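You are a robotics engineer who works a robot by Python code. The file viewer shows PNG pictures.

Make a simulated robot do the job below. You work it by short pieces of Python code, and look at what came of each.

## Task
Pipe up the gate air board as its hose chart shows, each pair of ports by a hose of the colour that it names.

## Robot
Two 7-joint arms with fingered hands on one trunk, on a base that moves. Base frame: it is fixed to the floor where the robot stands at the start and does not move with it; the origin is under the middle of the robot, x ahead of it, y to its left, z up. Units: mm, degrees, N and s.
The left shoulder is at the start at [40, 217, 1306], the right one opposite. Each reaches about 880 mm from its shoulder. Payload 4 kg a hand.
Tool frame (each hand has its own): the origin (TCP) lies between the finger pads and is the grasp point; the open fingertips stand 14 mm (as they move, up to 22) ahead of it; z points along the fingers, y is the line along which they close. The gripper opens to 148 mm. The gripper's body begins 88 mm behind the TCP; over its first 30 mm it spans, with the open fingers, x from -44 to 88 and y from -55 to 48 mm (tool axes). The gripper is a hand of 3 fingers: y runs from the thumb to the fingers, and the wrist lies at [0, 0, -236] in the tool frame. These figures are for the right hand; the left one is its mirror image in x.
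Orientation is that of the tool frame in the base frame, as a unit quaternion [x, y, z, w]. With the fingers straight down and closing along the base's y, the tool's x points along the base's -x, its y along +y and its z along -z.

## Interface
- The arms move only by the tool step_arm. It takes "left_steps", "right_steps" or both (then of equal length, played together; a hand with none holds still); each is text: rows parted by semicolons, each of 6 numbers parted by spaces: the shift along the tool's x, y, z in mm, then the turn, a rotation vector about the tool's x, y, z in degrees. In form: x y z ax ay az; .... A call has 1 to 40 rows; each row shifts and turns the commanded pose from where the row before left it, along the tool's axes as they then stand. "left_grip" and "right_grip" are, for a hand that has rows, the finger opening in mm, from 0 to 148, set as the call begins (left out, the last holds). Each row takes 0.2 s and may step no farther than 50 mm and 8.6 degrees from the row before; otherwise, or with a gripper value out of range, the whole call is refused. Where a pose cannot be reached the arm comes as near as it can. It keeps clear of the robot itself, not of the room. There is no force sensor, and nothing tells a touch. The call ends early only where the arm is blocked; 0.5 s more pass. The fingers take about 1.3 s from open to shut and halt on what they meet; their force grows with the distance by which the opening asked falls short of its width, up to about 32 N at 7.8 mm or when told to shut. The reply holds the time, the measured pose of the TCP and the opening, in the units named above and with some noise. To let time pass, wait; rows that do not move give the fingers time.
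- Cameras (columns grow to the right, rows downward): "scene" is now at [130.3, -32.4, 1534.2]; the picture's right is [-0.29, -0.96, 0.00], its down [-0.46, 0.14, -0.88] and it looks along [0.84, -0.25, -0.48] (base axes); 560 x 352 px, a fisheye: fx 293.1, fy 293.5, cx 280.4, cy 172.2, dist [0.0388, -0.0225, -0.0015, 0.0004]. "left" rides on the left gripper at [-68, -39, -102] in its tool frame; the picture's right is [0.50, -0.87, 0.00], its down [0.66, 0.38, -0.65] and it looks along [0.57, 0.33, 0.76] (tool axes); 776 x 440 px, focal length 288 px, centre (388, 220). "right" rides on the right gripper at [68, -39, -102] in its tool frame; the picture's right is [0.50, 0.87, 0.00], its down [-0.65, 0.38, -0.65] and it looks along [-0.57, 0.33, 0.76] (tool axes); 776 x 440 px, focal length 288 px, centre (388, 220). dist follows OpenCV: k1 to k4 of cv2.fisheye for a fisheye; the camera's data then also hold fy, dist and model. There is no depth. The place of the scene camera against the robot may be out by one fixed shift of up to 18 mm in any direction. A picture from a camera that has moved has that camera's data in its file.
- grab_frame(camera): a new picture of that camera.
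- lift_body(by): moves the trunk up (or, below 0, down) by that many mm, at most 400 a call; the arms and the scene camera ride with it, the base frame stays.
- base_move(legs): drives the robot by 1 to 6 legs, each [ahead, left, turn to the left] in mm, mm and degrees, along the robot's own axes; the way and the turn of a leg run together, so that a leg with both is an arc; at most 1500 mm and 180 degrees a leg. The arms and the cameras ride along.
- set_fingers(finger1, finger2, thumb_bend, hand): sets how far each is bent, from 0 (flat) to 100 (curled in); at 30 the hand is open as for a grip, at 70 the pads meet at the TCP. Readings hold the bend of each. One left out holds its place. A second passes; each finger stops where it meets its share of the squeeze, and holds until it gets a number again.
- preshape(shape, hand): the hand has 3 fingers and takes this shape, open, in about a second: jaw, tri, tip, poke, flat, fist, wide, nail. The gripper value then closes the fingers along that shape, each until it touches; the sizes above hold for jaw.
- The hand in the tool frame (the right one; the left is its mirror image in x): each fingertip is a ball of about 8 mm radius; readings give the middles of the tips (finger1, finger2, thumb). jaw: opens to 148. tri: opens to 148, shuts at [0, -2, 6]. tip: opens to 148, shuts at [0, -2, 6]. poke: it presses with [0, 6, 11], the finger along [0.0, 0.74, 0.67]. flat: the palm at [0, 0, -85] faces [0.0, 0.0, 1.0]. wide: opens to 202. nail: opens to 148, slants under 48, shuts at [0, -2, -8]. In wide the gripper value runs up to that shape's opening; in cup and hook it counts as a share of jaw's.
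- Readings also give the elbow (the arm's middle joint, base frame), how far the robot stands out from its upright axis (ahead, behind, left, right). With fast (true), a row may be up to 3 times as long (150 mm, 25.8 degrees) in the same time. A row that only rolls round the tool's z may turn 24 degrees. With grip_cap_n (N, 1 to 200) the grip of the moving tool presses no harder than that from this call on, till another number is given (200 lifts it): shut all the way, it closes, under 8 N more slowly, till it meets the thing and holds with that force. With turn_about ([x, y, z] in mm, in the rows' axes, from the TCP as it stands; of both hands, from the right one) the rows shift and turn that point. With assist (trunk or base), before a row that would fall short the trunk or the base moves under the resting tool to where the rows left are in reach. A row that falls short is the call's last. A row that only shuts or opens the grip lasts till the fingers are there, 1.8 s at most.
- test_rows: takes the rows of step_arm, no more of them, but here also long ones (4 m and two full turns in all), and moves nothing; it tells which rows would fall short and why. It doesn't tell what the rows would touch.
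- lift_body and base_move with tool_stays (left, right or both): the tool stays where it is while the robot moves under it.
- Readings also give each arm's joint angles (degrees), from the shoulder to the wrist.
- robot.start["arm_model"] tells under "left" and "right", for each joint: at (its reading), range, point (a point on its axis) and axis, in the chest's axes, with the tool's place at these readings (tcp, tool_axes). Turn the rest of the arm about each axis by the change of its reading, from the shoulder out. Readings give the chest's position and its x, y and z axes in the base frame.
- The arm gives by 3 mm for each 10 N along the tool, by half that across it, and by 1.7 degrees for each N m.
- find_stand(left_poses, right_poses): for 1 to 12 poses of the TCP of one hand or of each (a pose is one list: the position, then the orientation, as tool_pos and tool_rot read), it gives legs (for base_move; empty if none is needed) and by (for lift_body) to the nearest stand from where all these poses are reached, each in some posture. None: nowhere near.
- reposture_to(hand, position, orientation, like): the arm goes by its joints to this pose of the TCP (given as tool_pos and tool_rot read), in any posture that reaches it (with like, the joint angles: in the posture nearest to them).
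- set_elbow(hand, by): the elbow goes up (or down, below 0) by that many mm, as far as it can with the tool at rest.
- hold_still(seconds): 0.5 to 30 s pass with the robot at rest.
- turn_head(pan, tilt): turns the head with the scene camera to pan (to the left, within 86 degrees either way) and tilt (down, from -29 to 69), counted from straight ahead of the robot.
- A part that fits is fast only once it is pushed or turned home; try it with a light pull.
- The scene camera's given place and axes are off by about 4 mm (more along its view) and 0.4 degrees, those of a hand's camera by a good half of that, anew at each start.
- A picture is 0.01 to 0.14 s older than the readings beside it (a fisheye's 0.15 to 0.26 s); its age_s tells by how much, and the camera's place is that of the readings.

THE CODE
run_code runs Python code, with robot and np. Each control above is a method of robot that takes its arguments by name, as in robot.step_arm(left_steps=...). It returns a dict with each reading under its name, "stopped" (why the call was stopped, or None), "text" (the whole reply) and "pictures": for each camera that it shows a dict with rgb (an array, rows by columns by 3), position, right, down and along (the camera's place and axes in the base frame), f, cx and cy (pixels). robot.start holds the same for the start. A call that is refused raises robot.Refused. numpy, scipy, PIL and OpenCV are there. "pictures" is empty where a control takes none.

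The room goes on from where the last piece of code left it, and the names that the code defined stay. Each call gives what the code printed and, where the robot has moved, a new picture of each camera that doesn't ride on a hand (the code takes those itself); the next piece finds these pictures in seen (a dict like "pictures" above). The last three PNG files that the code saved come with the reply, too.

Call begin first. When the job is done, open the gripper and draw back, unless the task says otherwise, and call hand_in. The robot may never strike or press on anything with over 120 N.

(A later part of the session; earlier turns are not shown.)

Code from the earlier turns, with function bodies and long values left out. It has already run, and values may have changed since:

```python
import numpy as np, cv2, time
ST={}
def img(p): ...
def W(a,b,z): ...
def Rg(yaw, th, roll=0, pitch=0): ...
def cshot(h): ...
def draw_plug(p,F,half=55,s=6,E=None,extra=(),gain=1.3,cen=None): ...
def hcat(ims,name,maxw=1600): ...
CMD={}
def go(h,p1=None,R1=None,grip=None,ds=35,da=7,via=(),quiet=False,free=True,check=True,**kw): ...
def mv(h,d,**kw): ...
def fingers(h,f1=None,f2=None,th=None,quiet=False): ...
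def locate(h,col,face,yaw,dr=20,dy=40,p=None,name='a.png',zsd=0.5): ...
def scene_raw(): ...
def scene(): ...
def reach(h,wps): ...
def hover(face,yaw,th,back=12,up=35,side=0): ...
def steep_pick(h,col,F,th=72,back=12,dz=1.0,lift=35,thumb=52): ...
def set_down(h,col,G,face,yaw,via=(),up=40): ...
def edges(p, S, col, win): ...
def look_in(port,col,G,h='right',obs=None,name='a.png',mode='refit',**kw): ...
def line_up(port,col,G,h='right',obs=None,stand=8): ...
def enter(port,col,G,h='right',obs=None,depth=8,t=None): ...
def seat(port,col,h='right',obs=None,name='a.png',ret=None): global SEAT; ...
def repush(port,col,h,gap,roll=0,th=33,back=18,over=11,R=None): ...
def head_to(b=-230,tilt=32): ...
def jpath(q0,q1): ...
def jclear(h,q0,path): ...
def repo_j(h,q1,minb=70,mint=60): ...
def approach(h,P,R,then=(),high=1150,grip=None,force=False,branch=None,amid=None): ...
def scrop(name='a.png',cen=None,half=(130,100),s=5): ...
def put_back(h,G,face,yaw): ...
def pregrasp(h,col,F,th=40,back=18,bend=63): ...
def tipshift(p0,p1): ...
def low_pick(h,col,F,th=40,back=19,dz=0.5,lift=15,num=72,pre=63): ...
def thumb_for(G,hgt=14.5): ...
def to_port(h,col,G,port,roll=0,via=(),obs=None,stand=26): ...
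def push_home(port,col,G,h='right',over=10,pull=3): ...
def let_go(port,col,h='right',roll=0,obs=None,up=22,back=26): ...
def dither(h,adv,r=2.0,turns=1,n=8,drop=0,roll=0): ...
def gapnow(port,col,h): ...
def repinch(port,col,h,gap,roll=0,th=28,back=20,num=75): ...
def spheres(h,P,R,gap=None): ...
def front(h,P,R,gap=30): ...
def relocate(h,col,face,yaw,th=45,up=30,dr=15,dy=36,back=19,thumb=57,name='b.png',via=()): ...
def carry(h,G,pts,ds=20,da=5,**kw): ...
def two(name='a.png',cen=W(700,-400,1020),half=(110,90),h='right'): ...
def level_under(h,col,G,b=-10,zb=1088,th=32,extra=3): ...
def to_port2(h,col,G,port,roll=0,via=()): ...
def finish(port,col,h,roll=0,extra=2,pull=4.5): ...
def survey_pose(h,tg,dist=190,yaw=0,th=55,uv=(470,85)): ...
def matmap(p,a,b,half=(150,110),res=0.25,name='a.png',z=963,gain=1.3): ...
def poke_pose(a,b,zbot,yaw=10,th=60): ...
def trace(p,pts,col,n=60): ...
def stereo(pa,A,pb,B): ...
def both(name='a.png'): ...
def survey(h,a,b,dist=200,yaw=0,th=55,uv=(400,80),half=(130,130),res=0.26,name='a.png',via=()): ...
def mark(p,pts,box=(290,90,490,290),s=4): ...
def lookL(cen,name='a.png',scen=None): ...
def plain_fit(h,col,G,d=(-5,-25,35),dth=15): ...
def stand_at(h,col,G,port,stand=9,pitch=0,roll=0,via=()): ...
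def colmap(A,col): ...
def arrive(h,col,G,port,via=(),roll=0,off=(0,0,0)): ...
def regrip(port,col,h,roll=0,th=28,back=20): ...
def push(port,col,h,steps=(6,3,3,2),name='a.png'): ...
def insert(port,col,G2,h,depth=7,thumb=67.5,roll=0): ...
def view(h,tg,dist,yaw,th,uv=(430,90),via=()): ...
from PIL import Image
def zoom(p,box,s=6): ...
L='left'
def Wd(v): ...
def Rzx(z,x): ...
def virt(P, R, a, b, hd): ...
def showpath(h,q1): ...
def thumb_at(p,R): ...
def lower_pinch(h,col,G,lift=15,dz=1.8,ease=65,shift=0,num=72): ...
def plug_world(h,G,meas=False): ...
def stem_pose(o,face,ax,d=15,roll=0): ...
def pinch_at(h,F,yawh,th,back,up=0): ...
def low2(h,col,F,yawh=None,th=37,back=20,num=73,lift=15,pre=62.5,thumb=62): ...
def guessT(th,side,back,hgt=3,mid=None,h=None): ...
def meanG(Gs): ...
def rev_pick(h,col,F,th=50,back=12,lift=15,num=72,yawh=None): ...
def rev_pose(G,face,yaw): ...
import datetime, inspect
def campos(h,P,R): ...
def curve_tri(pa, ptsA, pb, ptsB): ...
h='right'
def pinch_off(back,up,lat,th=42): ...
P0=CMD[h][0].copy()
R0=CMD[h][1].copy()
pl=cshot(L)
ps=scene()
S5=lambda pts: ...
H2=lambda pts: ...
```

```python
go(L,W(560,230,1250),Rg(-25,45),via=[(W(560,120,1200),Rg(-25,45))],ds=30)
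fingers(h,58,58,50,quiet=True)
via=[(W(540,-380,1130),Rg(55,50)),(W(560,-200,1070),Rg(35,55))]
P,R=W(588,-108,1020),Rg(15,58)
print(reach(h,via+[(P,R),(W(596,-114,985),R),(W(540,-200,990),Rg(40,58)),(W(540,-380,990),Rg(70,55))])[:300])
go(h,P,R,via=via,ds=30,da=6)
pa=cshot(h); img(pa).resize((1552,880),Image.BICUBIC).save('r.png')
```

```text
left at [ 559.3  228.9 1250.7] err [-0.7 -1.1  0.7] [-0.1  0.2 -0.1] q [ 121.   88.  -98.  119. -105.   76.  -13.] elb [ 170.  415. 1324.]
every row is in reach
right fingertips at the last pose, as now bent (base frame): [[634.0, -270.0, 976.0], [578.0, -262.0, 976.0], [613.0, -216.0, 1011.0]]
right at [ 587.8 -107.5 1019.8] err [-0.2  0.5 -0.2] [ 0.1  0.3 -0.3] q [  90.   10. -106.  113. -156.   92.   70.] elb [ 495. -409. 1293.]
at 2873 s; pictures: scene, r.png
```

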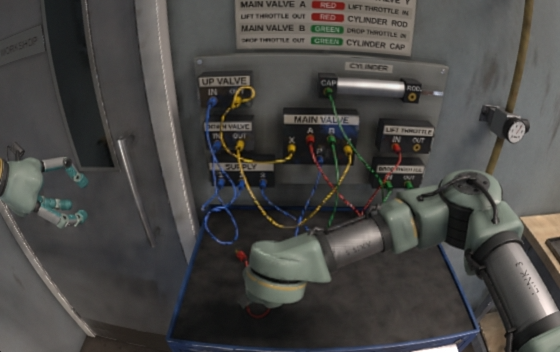

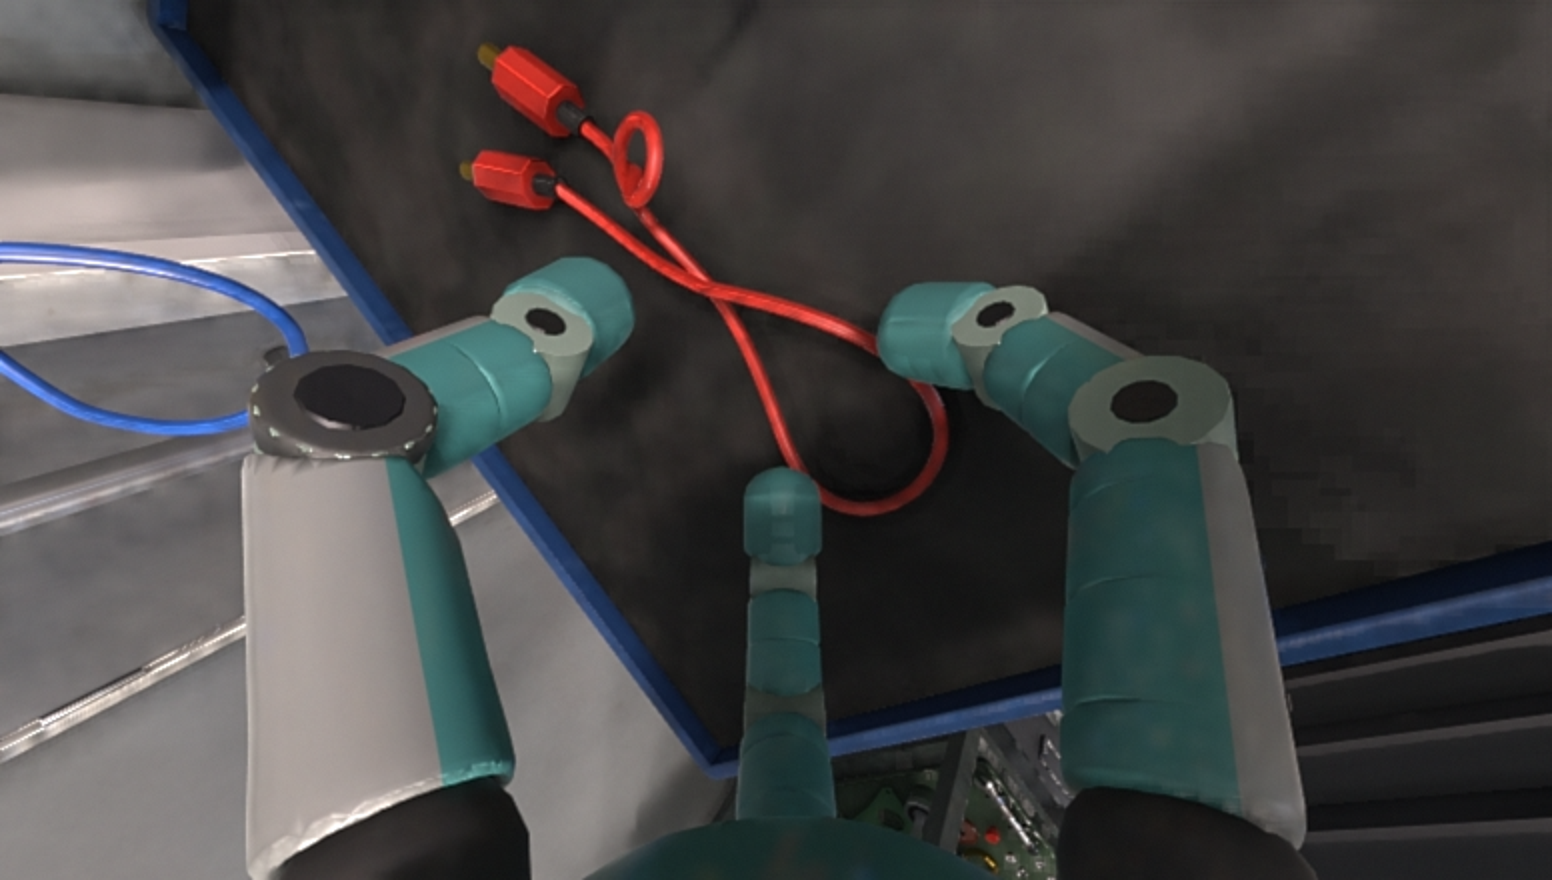

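```python
A=H2([(600,218),(660,265),(710,289),(770,306),(830,326),(872,346),(930,392),(941,430),(925,480),(870,508)])
B=H2([(750,255),(738,290),(738,325),(750,365),(764,410),(770,450),(760,490),(735,520),(700,537),(675,535),(667,520),(675,500)])
print(stereo(pa,A,pl,B))
print(stereo(pa,H2([(655,228),(740,335),(770,400),(795,460)]),pl,H2([(770,322),(748,338),(735,362),(720,400),(700,450),(675,500)])))
```

```text
[[ 680.6  -56.5  963.6    0.1]
 [ 650.4  -70.8  971.6    0. ]
 [ 630.9  -86.1  980.     0.1]
 [ 614.3 -100.7  982.8    0.1]
 [ 599.7 -110.9  980.9    0.1]
 [ 588.5 -116.2  977.9    0.2]
 [ 568.5 -118.5  969.     0. ]
 [ 550.5  -99.3  931.3    0.1]
 [ 544.5  -96.8  959.8    0. ]
 [ 546.6  -78.8  967.7    0. ]]
[[661.1 -75.3 968.    0. ]
 [617.5 -75.6 964.8   0. ]
 [594.3 -73.6 970.    0.1]
 [573.6 -70.5 974.2   0.1]]
at 2873 s; pictures: none, as the robot has not moved
```

```python
fingers(h,63.5,63.5,50,quiet=True)
R=Rg(35,55); X=W(607,-106,981.5); mid=np.array([0,3.0,6.5])
go(h,X-R@mid+W(0,0,22),R,ds=12,da=5,quiet=True)
go(h,X-R@mid+W(0,0,1),R,ds=6,free=False)
pa=cshot(h); i1=zoom(pa,(290,90,470,270),3)
fingers(h,70.5,70.5)
pa=cshot(h); hcat([i1,zoom(pa,(290,90,470,270),3)],'a.png')
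```

```text
right at [ 605.6 -106.9  989.7] err [-0.3 -0.2  0.2] [-0.1  0.2 -0.1] q [  85.   17. -106.  110. -156.   72.   55.] elb [ 489. -455. 1263.]
right bend [69.0, 69.0, 50.0] tips [[7.9, 5.2, 5.6], [-8.9, 5.4, 6.5], [0.2, -44.9, 6.6]]
at 2880 s; pictures: scene, a.png
```

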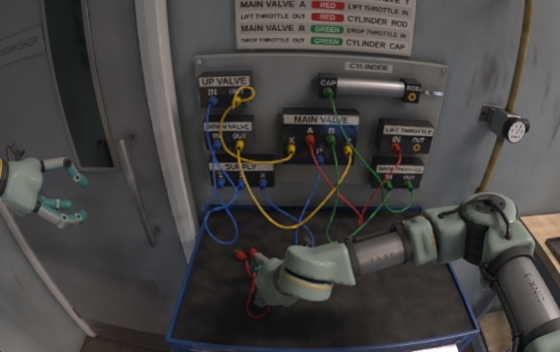

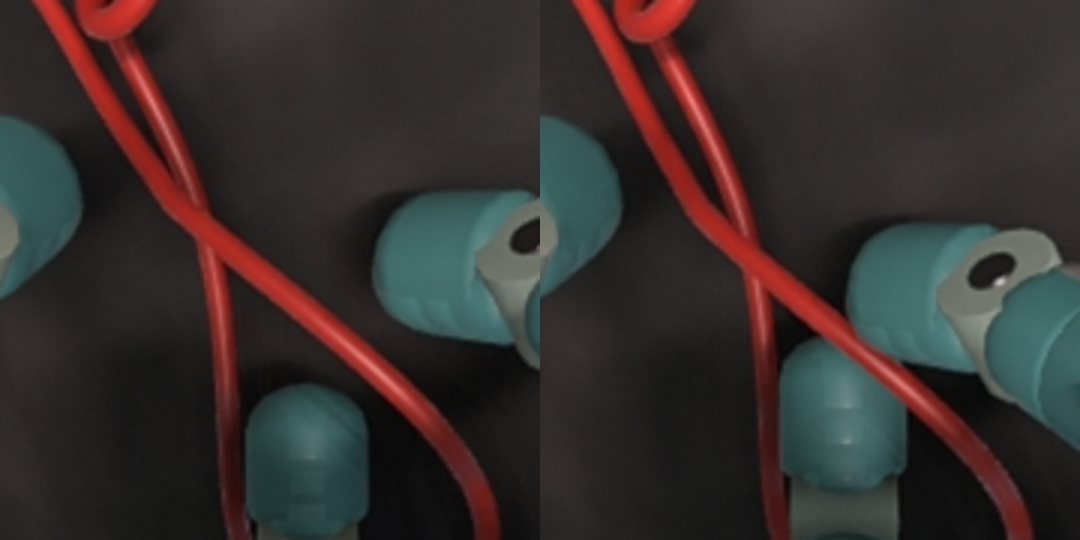

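```python
go(h,W(530,-250,992),Rg(55,55),via=[(W(560,-160,992),Rg(42,55))],ds=14,da=4)
ps=scene(); pa=cshot(h); img(pa).save('r.png'); matmap(ps,620,-200,half=(220,170),res=0.45,name='b.png')
```

```text
right at [ 528.3 -250.5  992.8] err [-1.7 -0.5  0.8] [ 0.   0.1 -0.2] q [  90.   46. -116.  130. -148.   51.   35.] elb [ 409. -620. 1287.]
at 2884 s; pictures: scene, r.png, b.png
```

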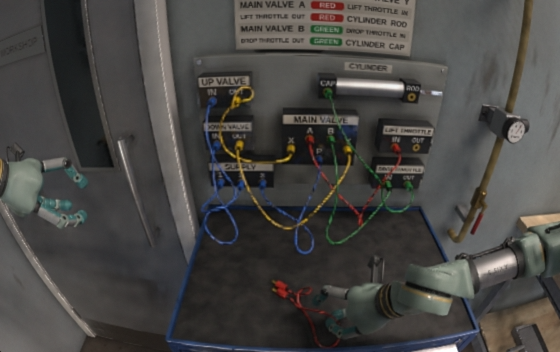

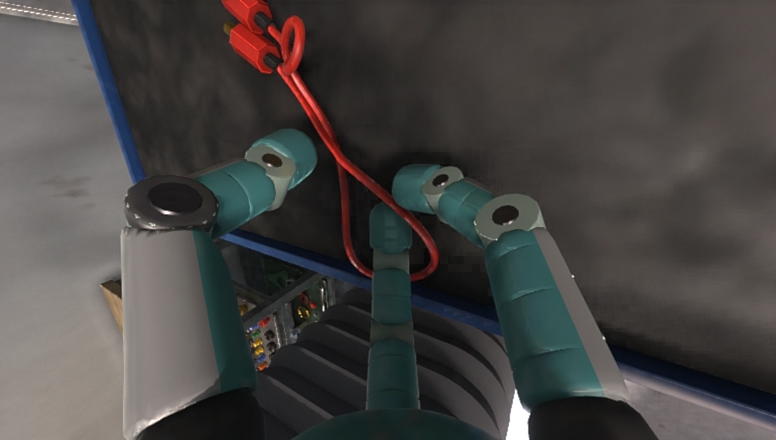

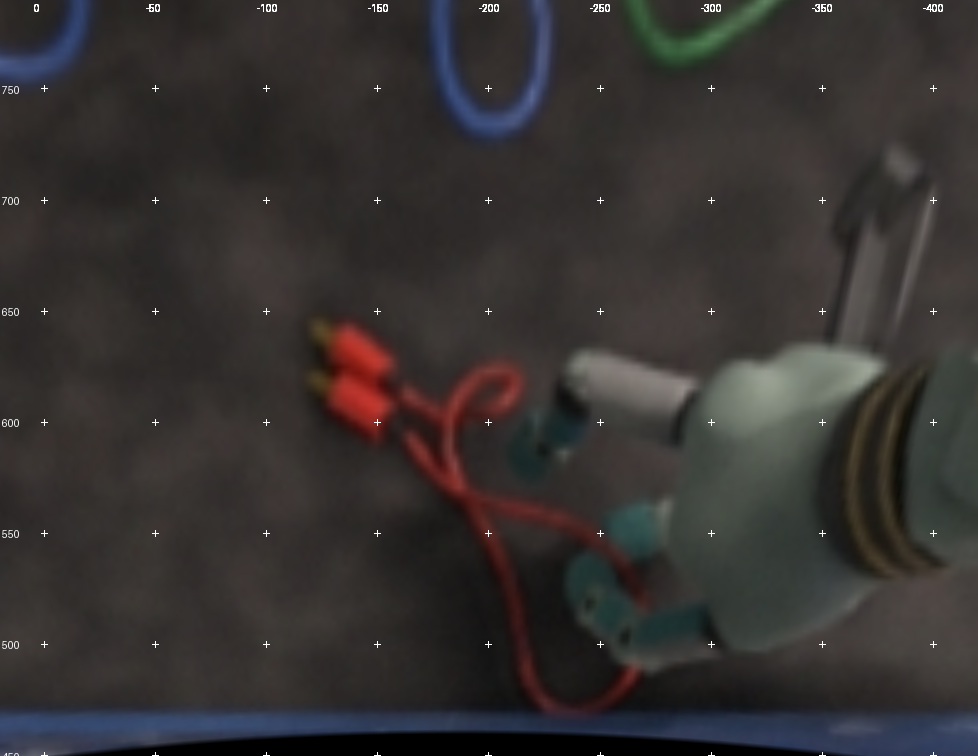

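```python
go(h,W(555,-330,1080),Rg(65,58),via=[(W(535,-265,1040),Rg(58,56))],ds=14,da=4)
ps=scene(); pa=cshot(h); img(pa).save('r.png'); matmap(ps,620,-270,half=(220,170),res=0.45,name='b.png')
```

```text
right at [ 554.5 -330.7 1080.8] err [-0.5 -0.7  0.8] [ 0.1  0.2 -0.1] q [ 113.   56. -124.  122.  -97.   45.  -15.] elb [ 353. -665. 1372.]
at 2887 s; pictures: scene, r.png, b.png
```

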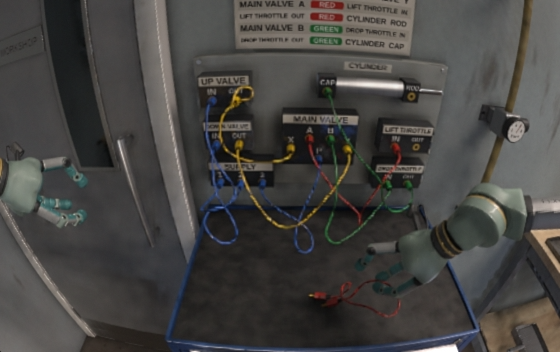

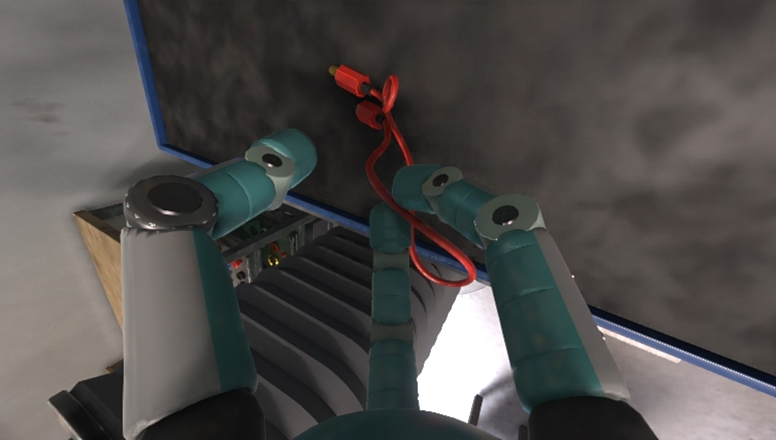

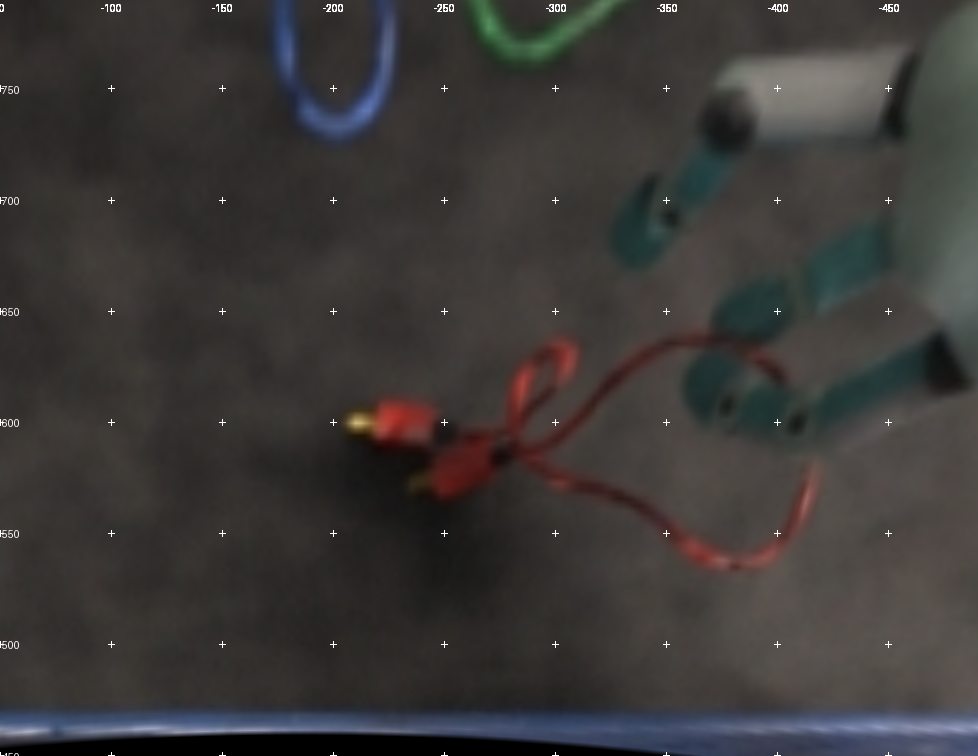

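```python
go(h,W(565,-350,1110),Rg(105,58),ds=12,da=4)
ps=scene(); pa=cshot(h); img(pa).save('r.png'); zoom(ps,(270,220,430,340),6).save('s.png')
```

```text
right at [ 564.6 -349.2 1110. ] err [-0.4  0.8 -0. ] [0.1 0.2 0.1] q [ 109.   50. -116.   99.  -69.   75.  -92.] elb [ 378. -640. 1369.]
at 2891 s; pictures: scene, r.png, s.png
```

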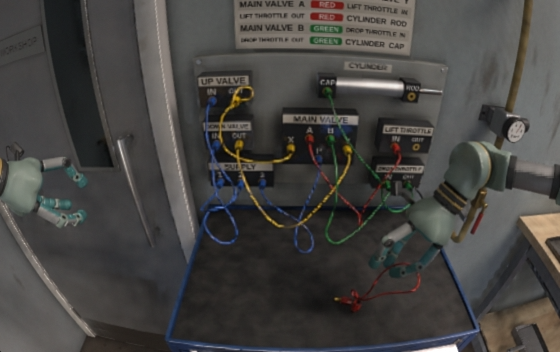

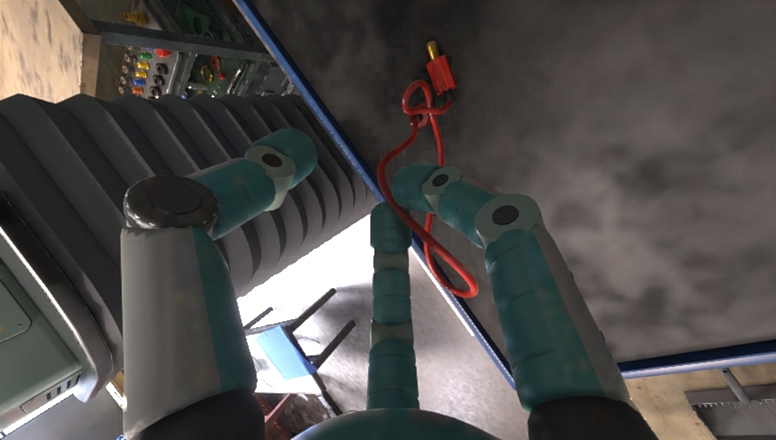

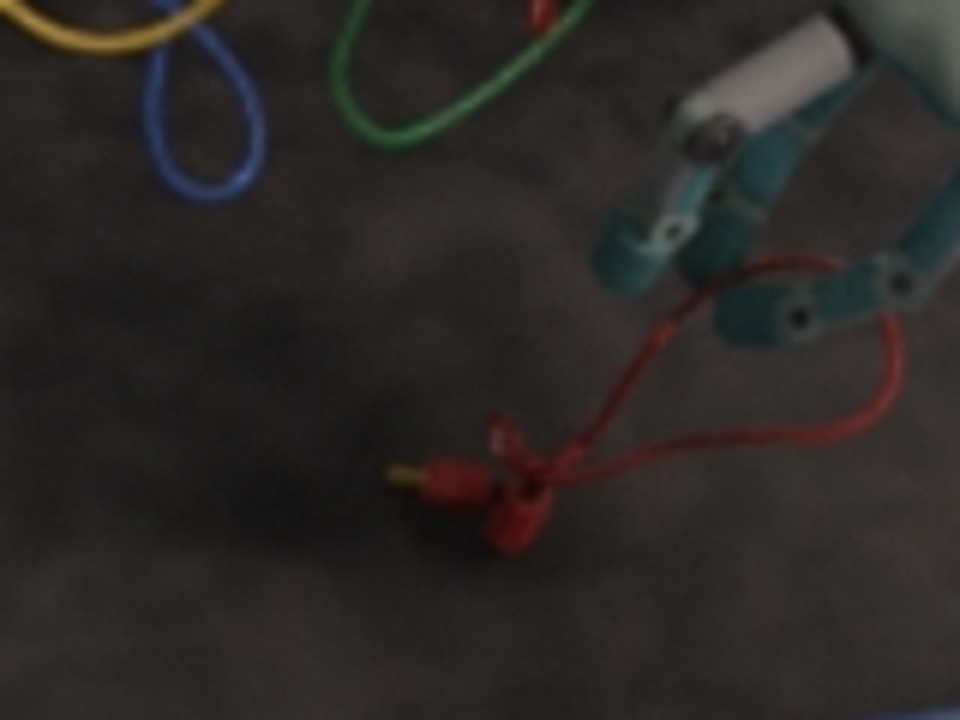

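```python
go(h,W(520,-335,1112),Rg(110,58),ds=10,da=4)
ps=scene(); i1=zoom(ps,(290,220,450,340),4)
go(h,W(540,-385,1040),Rg(105,58),ds=10,da=4,free=False)
ps=scene(); pa=cshot(h); img(pa).save('r.png'); hcat([i1,zoom(ps,(290,220,450,340),4)],'s.png')
```

```text
right at [ 520.6 -335.4 1112.5] err [ 0.6 -0.4  0.5] [-0.2 -0.2 -0.1] q [ 111.   52. -117.  108.  -71.   72.  -89.] elb [ 370. -647. 1376.]
right at [ 540.4 -384.9 1040.4] err [0.4 0.1 0.4] [-0.2  0.1  0.1] q [ 102.   56. -119.  102.  -73.   68.  -95.] elb [ 358. -666. 1332.]
at 2896 s; pictures: scene, r.png, s.png
```

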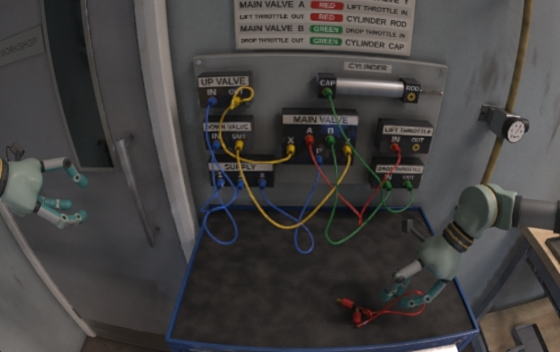

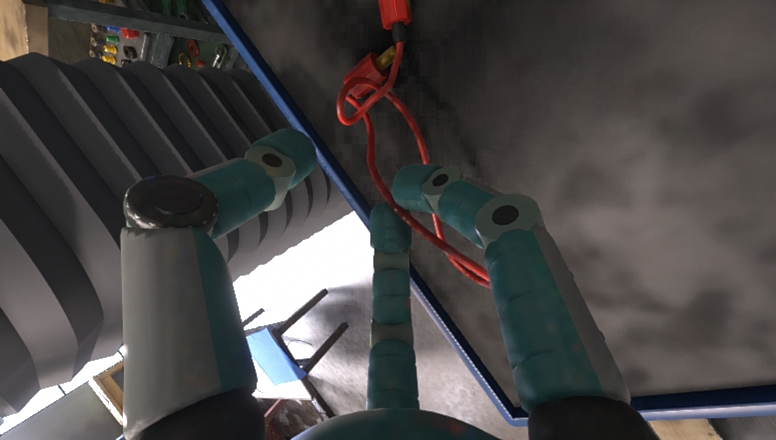

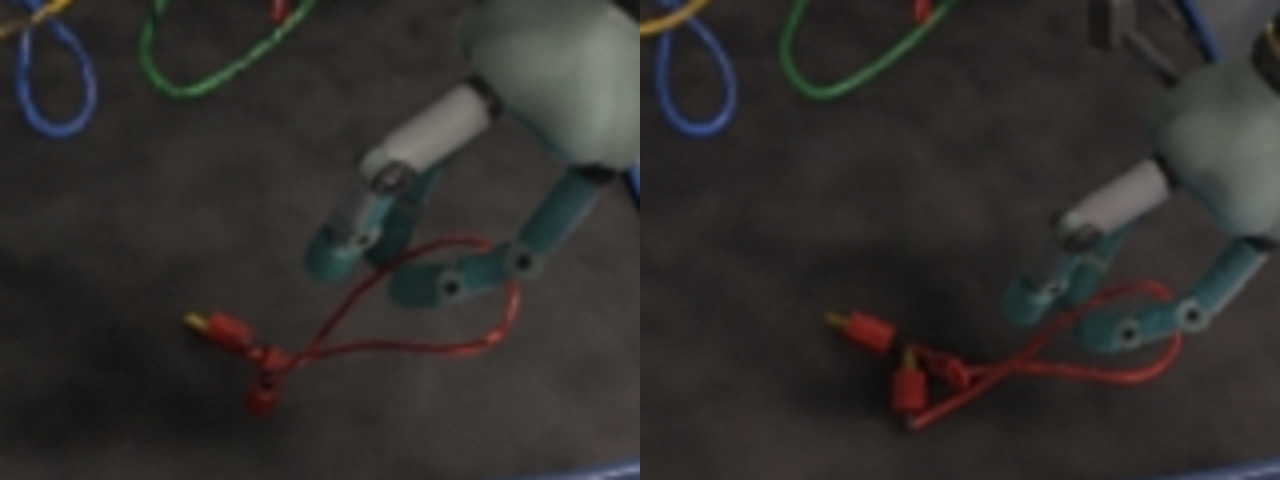

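```python
go(h,W(540,-385,1000),Rg(105,58),ds=8,da=4,free=False)
fingers(h,60,60,50)
pa=cshot(h); i1=img(pa)
mv(h,Wd((0,-10,45)),ds=10,free=False)
pa=cshot(h); hcat([i1,img(pa)],'r.png')
ps=scene(); matmap(ps,590,-340,half=(170,130),res=0.35,name='b.png')
```

```text
right at [ 538.8 -384.1 1001.3] err [-1.2  0.9  1.3] [-0.2  0.1  0.1] q [  97.   55. -120.  100.  -73.   63.  -96.] elb [ 367. -661. 1317.]
right bend [60.0, 60.0, 50.0] tips [[21.7, 13.4, 5.9], [-22.8, 13.1, 6.5], [0.2, -44.9, 6.6]]
right at [ 541.3 -393.7 1046.9] err [-0.9  1.1  1.9] [-0.2 -0.   0. ] q [ 102.   57. -118.  101.  -73.   70.  -96.] elb [ 354. -671. 1340.]
at 2901 s; pictures: scene, r.png, b.png
```

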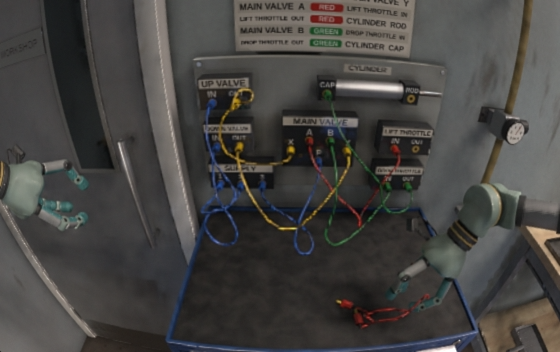

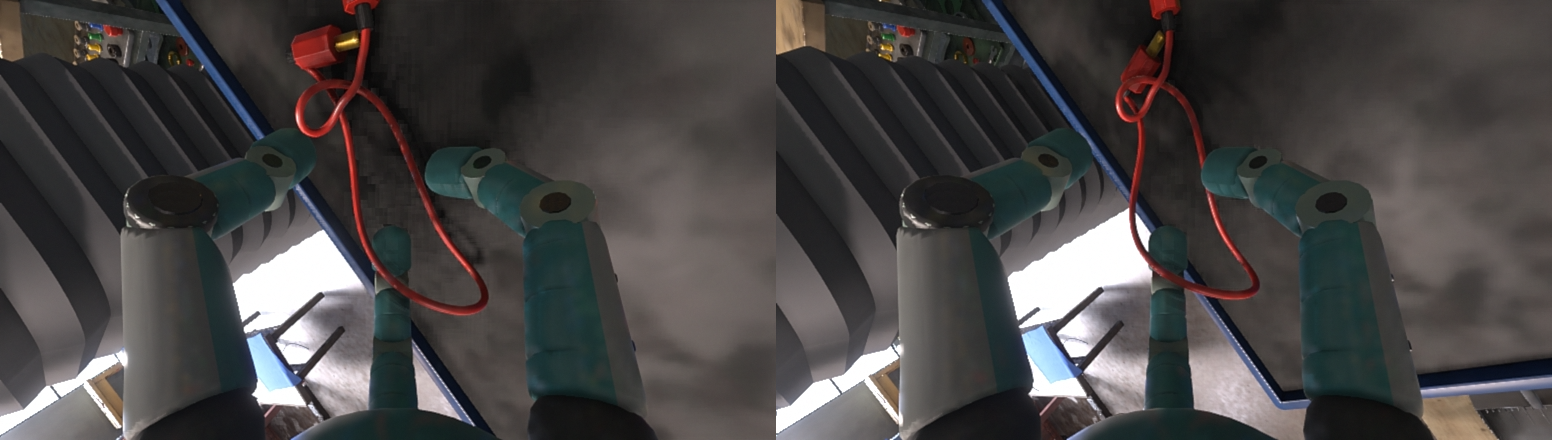

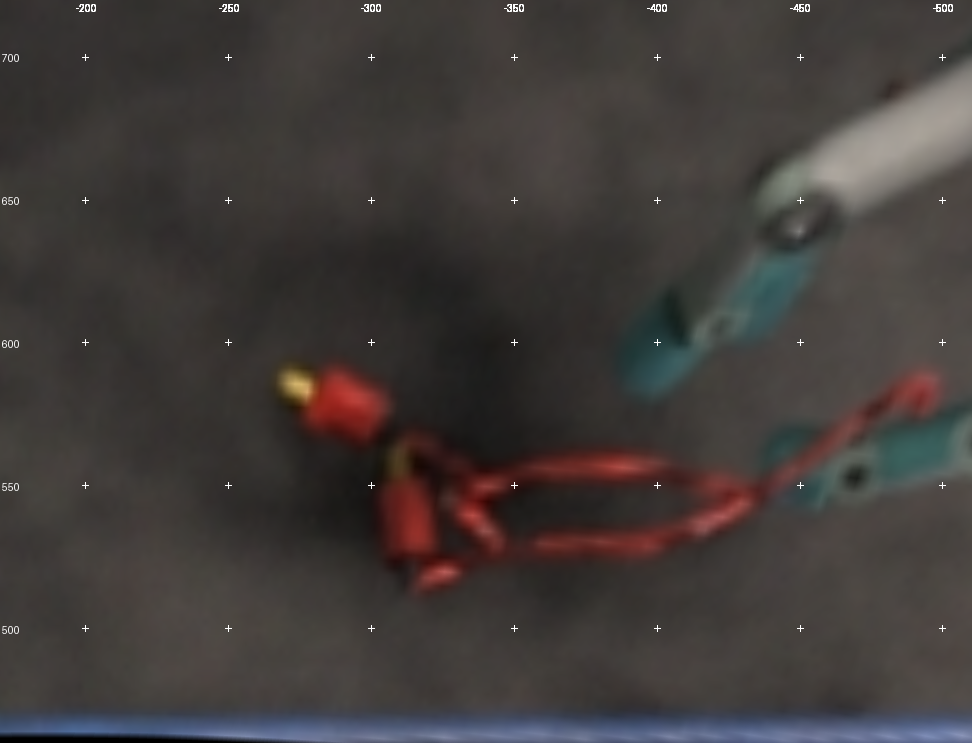

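```python
mv(h,Wd((0,5,-30)),ds=8,free=False,quiet=True)
fingers(h,55,40,50)
pa=cshot(h); i1=img(pa)
mv(h,Wd((0,-5,50)),ds=10,free=False)
pa=cshot(h); hcat([i1,img(pa)],'r.png')
ps=scene(); matmap(ps,590,-340,half=(170,130),res=0.35,name='b.png')
```

```text
right bend [55.0, 41.0, 50.0] tips [[30.5, 17.6, 5.8], [-53.2, 30.4, 7.1], [0.2, -44.9, 6.6]]
right at [ 541.7 -394.1 1065. ] err [-0.4  0.7 -0. ] [-0.2  0.1  0. ] q [ 105.   57. -118.  101.  -73.   72.  -96.] elb [ 353. -668. 1348.]
at 2906 s; pictures: scene, r.png, b.png
```

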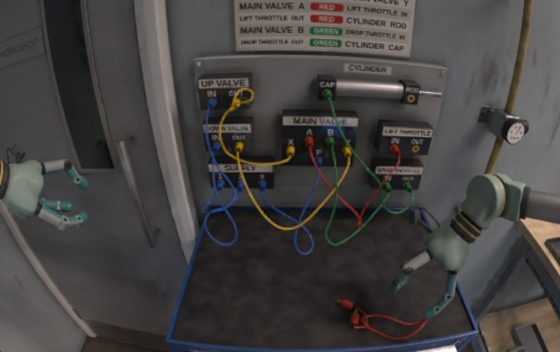

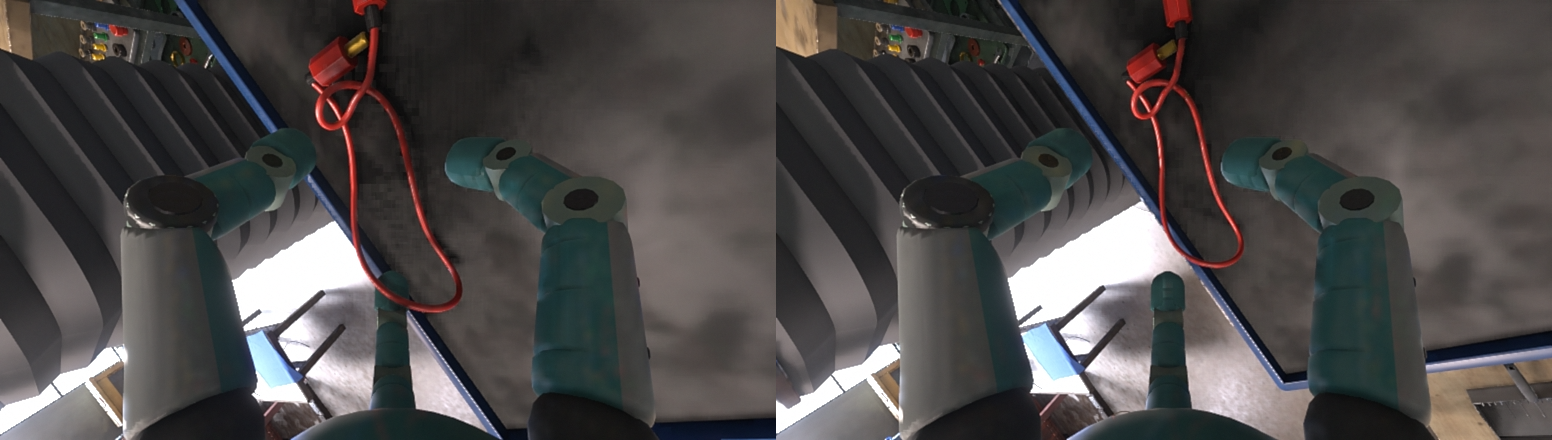

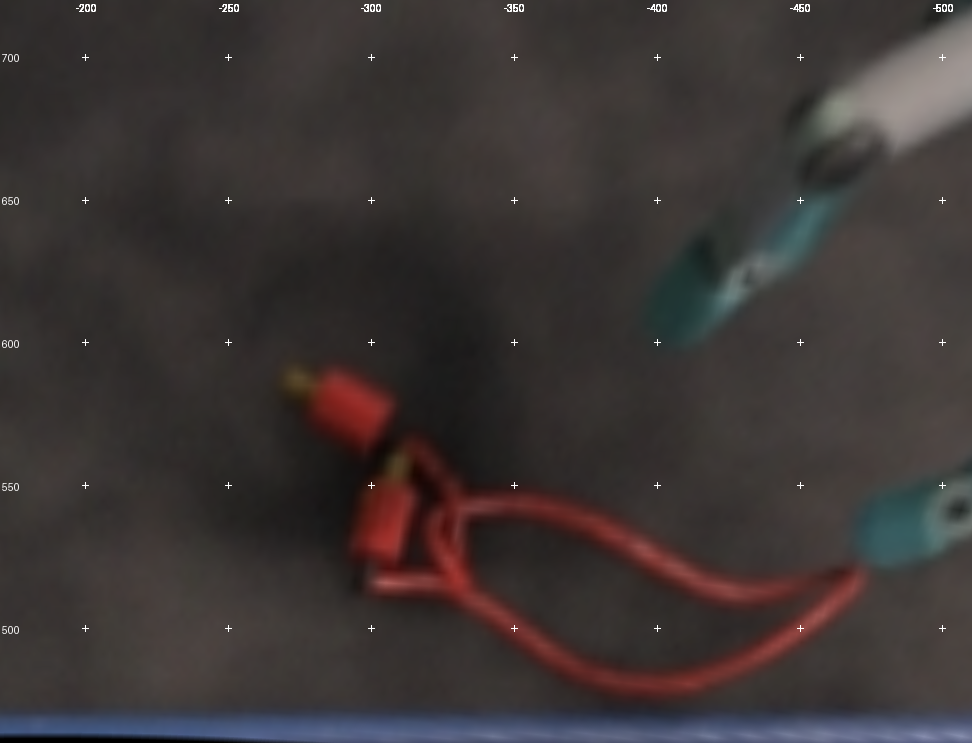

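```python
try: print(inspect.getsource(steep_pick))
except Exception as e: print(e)
fingers(h,58,58,52,quiet=True)
P,R=hover(W(581,-281,968),60,68,12,34,side=-8)
go(h,P,R,via=[(W(560,-340,1070),Rg(80,62))],ds=20,da=6)
pa=cshot(h)
F2=locate(h,'red',W(581,-281,968),60,dr=12,dy=24,p=pa,name=None)
F1=locate(h,'red',W(549,-307,968),-15,dr=12,dy=30,p=pa,name=None)
hcat([img(pa).resize((1100,624),Image.BICUBIC),draw_plug(pa,F2,60,4,F2['E'][0])],'a.png'); draw_plug(pa,F1,60,4,F1['E'][0]).save('b.png')
```

```text
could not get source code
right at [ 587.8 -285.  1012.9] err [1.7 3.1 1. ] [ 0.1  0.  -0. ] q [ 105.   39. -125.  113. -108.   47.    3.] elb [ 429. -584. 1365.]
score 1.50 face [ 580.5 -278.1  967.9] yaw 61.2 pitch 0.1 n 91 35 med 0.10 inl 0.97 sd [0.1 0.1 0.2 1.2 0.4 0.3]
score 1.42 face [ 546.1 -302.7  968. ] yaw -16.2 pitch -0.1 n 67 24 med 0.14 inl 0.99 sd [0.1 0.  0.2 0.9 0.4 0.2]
at 2910 s; pictures: scene, a.png, b.png
```

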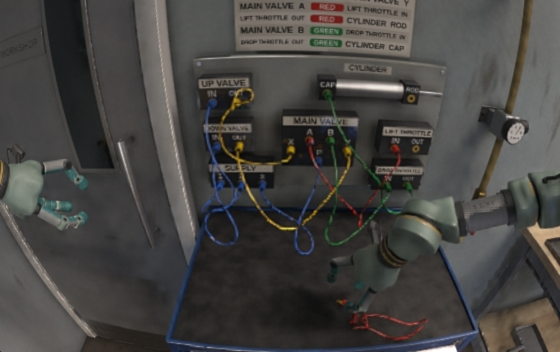

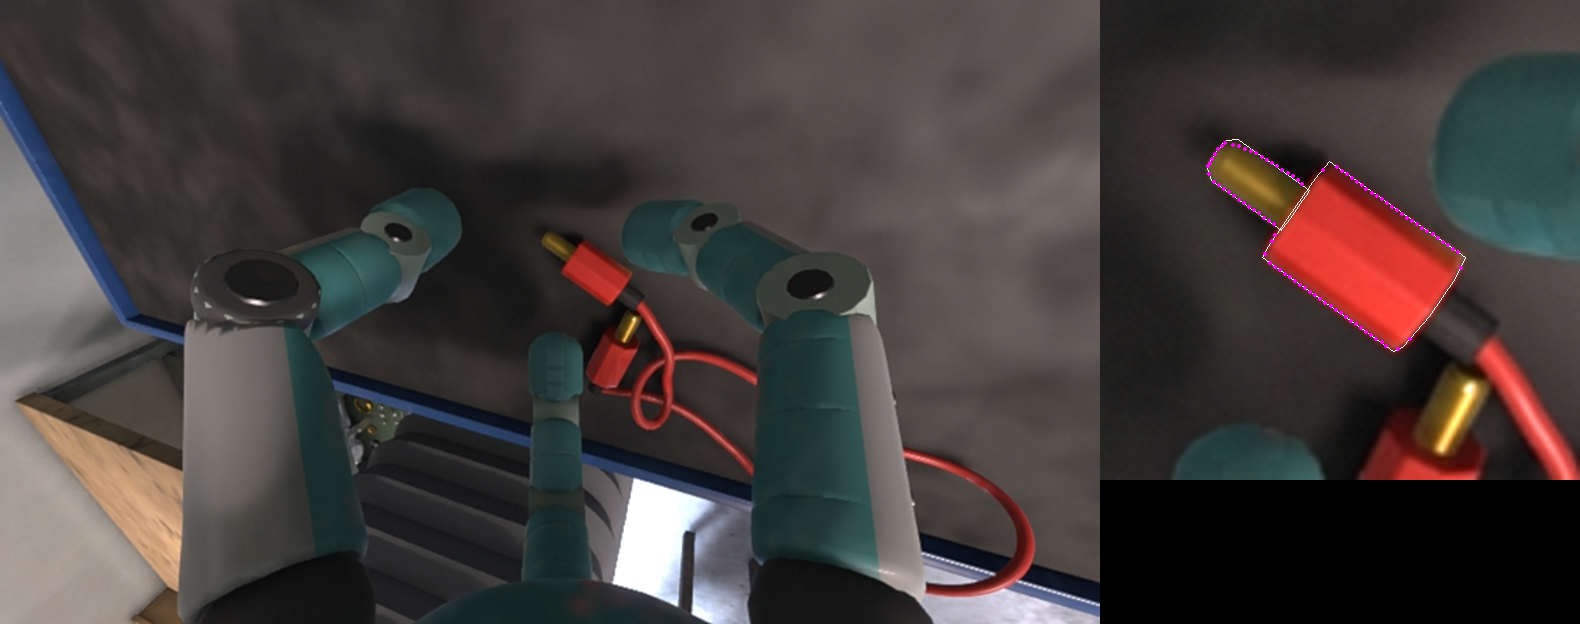

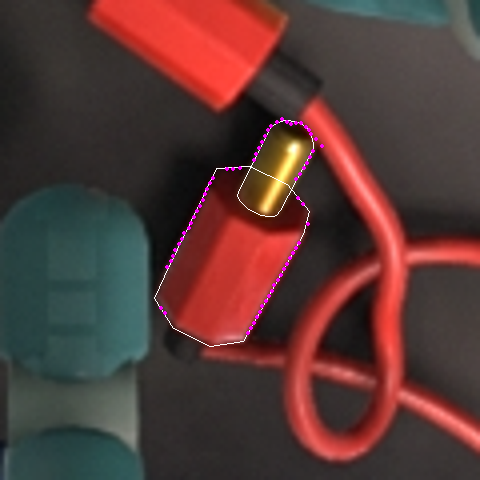

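```python
Gs=steep_pick(h,'red',F2,th=70,back=11,lift=35)
print(type(Gs), Gs.keys() if isinstance(Gs,dict) else '')
print(ST['right_fingertips'])
pa=cshot(h); img(pa).save('r.png')
```

```text
right at [ 579.2 -280.   978.5] err [-0.2  0.  -0.1] [-0.2  0.1 -0.1] q [ 101.   36. -126.  112. -112.   46.    5.] elb [ 444. -575. 1346.]
right bend [65.0, 66.0, 52.0] tips [[15.7, 6.4, 7.5], [-14.5, 5.8, 7.2], [-0.4, -41.5, 6.2]]
   in tool: face [ 0.8 -1.9 11.1] tip [  0.6 -15.   16.1] theta 68.9 side -0.8 pinch [-8.9 -0.4  0.6] n 76 44 med 0.13 sd [0.1 0.1 0.3 1.8 0.6 0.6]
<class 'dict'> dict_keys(['P', 'R', 'D', 'n', 'nstem', 'med', 'inl', 'sd', 'E', 'tip', 'cams', 'off', 'q', 'Pt', 'Rt', 'mid'])
[[15.2, 6.9, 7.2], [-12.7, 5.5, 7.4], [-0.4, -41.5, 6.2]]
at 2918 s; pictures: scene, b.png, r.png
```

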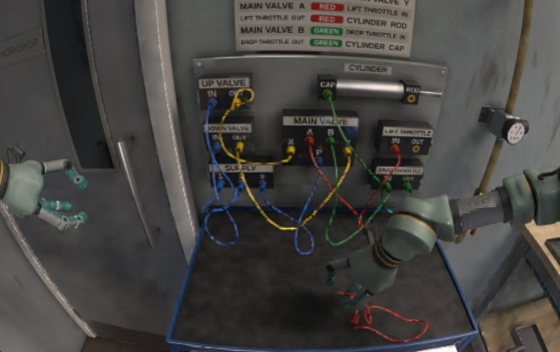

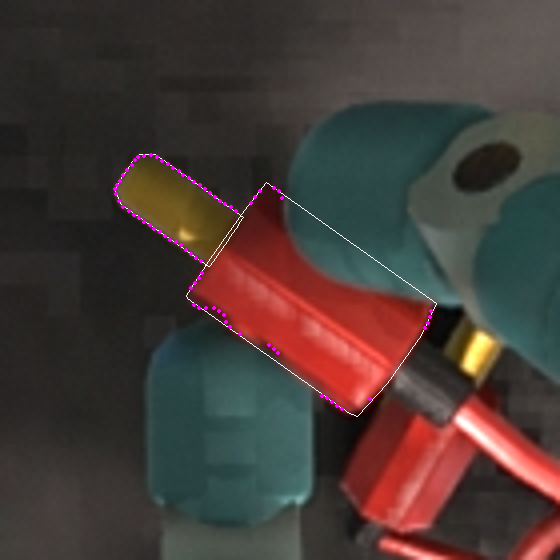

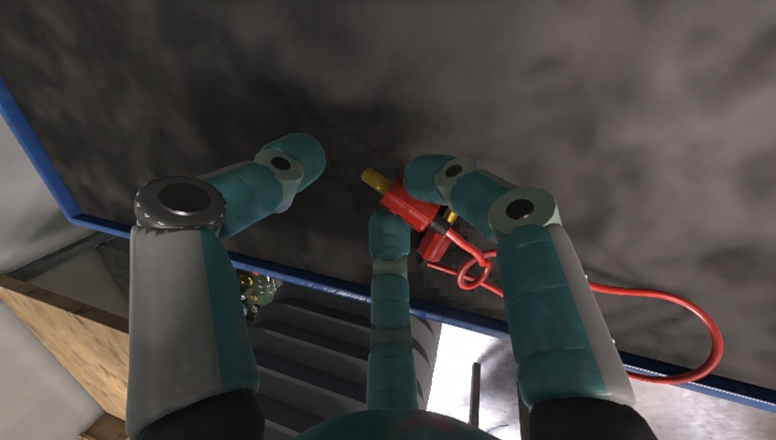

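```python
def okr(hh,wps):
    t=reach(hh,wps); return 'ok' if t.startswith('every') else t[t.find('(row'):][:70]
for b in (-264,-330,-400,-470):
    print('right',b,[(yw,okr('right',[(W(620,b,1030),Rg(55,45)),(W(620,b,1000),Rg(yw,38)),(W(620,b,981),Rg(yw,37))])[:40]) for yw in (0,10,20,30)])
for b in (-64,-150,-230):
    print('left',b,[(yw,okr('left',[(W(560,b+60,1130),Rg(-55,45)),(W(620,b,1030),Rg(-55,45)),(W(620,b,1000),Rg(yw,38)),(W(620,b,981),Rg(yw,37))])[:40]) for yw in (-10,-20,-30,-40)])
```

```text
right -264 [(0, '(row 4: joint 5 at its end (1 is at the '), (10, '(row 4: joint 5 at its end (1 is at the '), (20, '(row 4: joint 5 at its end (1 is at the '), (30, '(row 4: joint 5 at its end (1 is at the ')]
right -330 [(0, '(row 4: joint 5 at its end (1 is at the '), (10, '(row 4: joint 5 at its end (1 is at the '), (20, '(row 4: joint 5 at its end (1 is at the '), (30, '(row 5: joint 5 at its end (1 is at the ')]
right -400 [(0, '(row 4: joint 5 at its end (1 is at the '), (10, '(row 5: joint 5 at its end (1 is at the '), (20, '(row 4: joint 5 at its end (1 is at the '), (30, 'ok')]
right -470 [(0, '(row 5: joint 5 at its end (1 is at the '), (10, '(row 5: joint 5 at its end (1 is at the '), (20, 'ok'), (30, 'ok')]
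left -64 [(-10, '(row 7: joint 5 at its end (1 is at the '), (-20, '(row 7: joint 5 at its end (1 is at the '), (-30, '(row 7: joint 5 at its end (1 is at the '), (-40, 'ok')]
left -150 [(-10, '(row 7: joint 5 at its end (1 is at the '), (-20, '(row 6: joint 5 at its end (1 is at the '), (-30, '(row 7: joint 5 at its end (1 is at the '), (-40, '(row 6: joint 5 at its end (1 is at the ')]
left -230 [(-10, '(row 7: joint 5 at its end (1 is at the '), (-20, '(row 7: joint 5 at its end (1 is at the '), (-30, '(row 7: joint 5 at its end (1 is at the '), (-40, '(row 7: joint 5 at its end (1 is at the ')]
at 2918 s; pictures: scene
```

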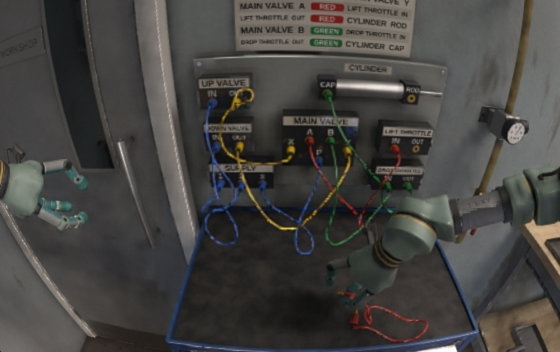

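```python
set_down(h,'red',Gs,W(603,-190,968),72,up=30)
fingers(h,58,58,57,quiet=True)
P,R=hover(W(603,-190,968),72,45,19,32,side=-8)
go(h,P,R,ds=15,da=5)
F=locate(h,'red',W(603,-190,968),72,dr=12,dy=24,name=None)
hcat([img(F['pic']).resize((1100,624),Image.BICUBIC),draw_plug(F['pic'],F,60,4,F['E'][0])],'a.png')
ps=scene(); matmap(ps,590,-280,half=(190,130),res=0.35,name='b.png')
```

```text
right at [ 599.2 -195.8 1009.5] err [-1.1 -0.6  0.3] [0.1 0.4 0. ] q [ 101.   25. -120.  103. -100.   49.   -9.] elb [ 474. -508. 1357.]
   in tool: face [ 0.7 -1.8 11.2] tip [  0.6 -14.9  16.2] theta 69.3 side -0.4 pinch [-8.9 -0.6  0.7] n 79 44 med 0.12 sd [0.1 0.1 0.2 2.  0.8 0.3]
right at [ 605.1 -206.2 1012.6] err [-0.8  0.7  0.2] [0.1 0.1 0. ] q [  89.   41. -113.  107.  -99.   26.  -15.] elb [ 432. -594. 1292.]
score 1.51 face [ 600.7 -190.5  968.1] yaw 71.2 pitch -0.5 n 83 29 med 0.18 inl 0.98 sd [0.1 0.1 0.2 1.8 0.5 0.3]
at 2927 s; pictures: scene, a.png, b.png
```

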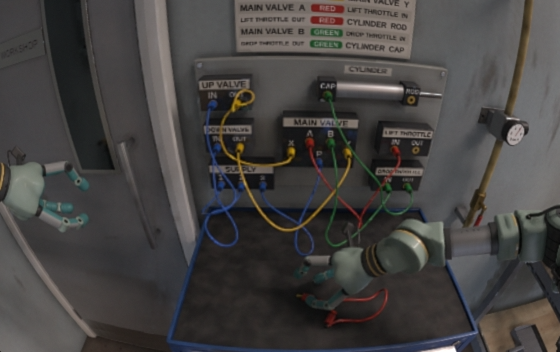

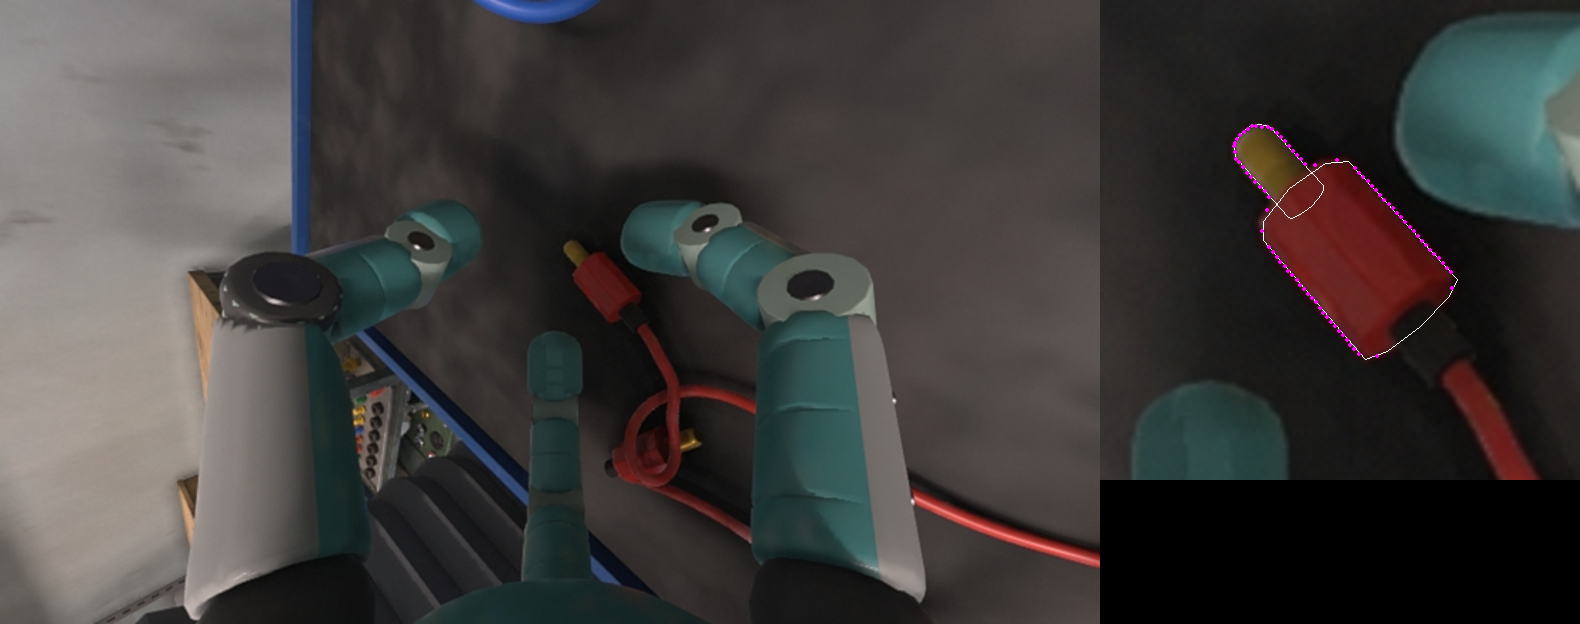

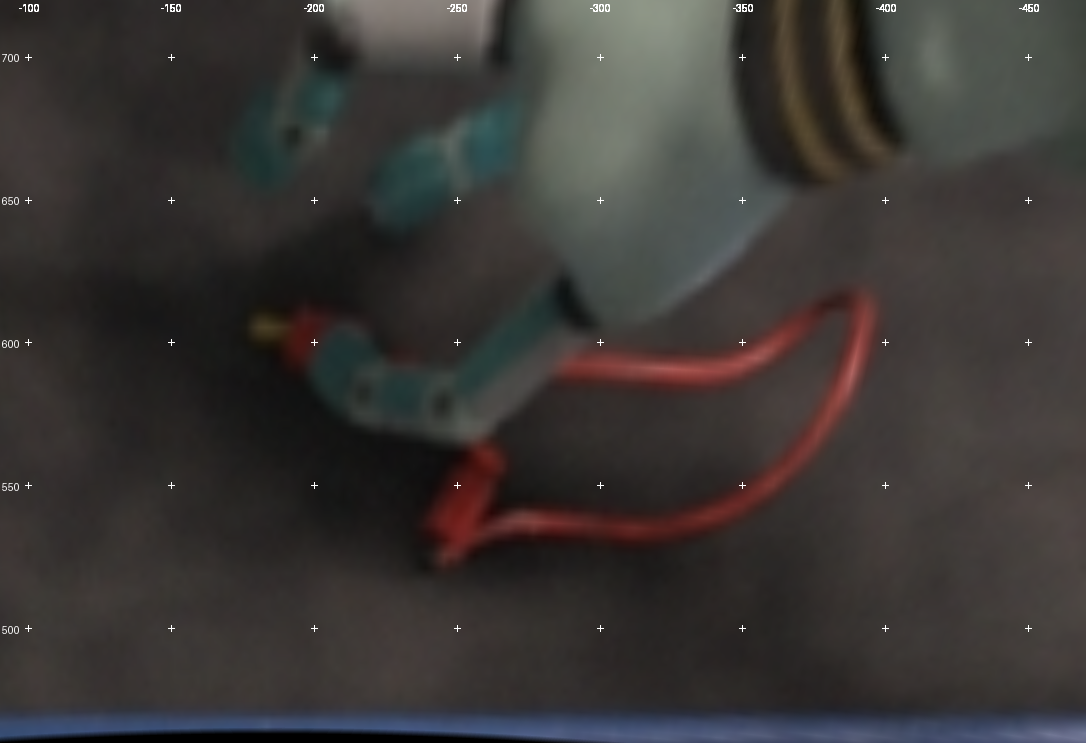

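```python
pa=F['pic']
P,R=hover(F['P'],56,42,30,34,side=-25)
go(h,P,R,ds=15,da=5)
pb=cshot(h)
try:
    F1=locate(h,'red',W(555,-255,968),-30,dr=15,dy=30,p=pb,name=None)
except Exception as e: print(e)
hcat([zoom(pa,(380,150,560,400),4),zoom(pb,(380,150,600,400),4)],'a.png')
```

```text
right at [ 605.4 -225.4 1014.4] err [-1.1  1.3 -0.2] [ 0.2 -0.1 -0.2] q [  79.   46. -102.  117. -142.   37.   24.] elb [ 401. -621. 1250.]
score 1.24 face [ 551.1 -253.7  968. ] yaw -28.9 pitch -0.2 n 62 21 med 0.14 inl 0.97 sd [0.1 0.  0.2 0.9 0.4 0.2]
at 2929 s; pictures: scene, a.png
```

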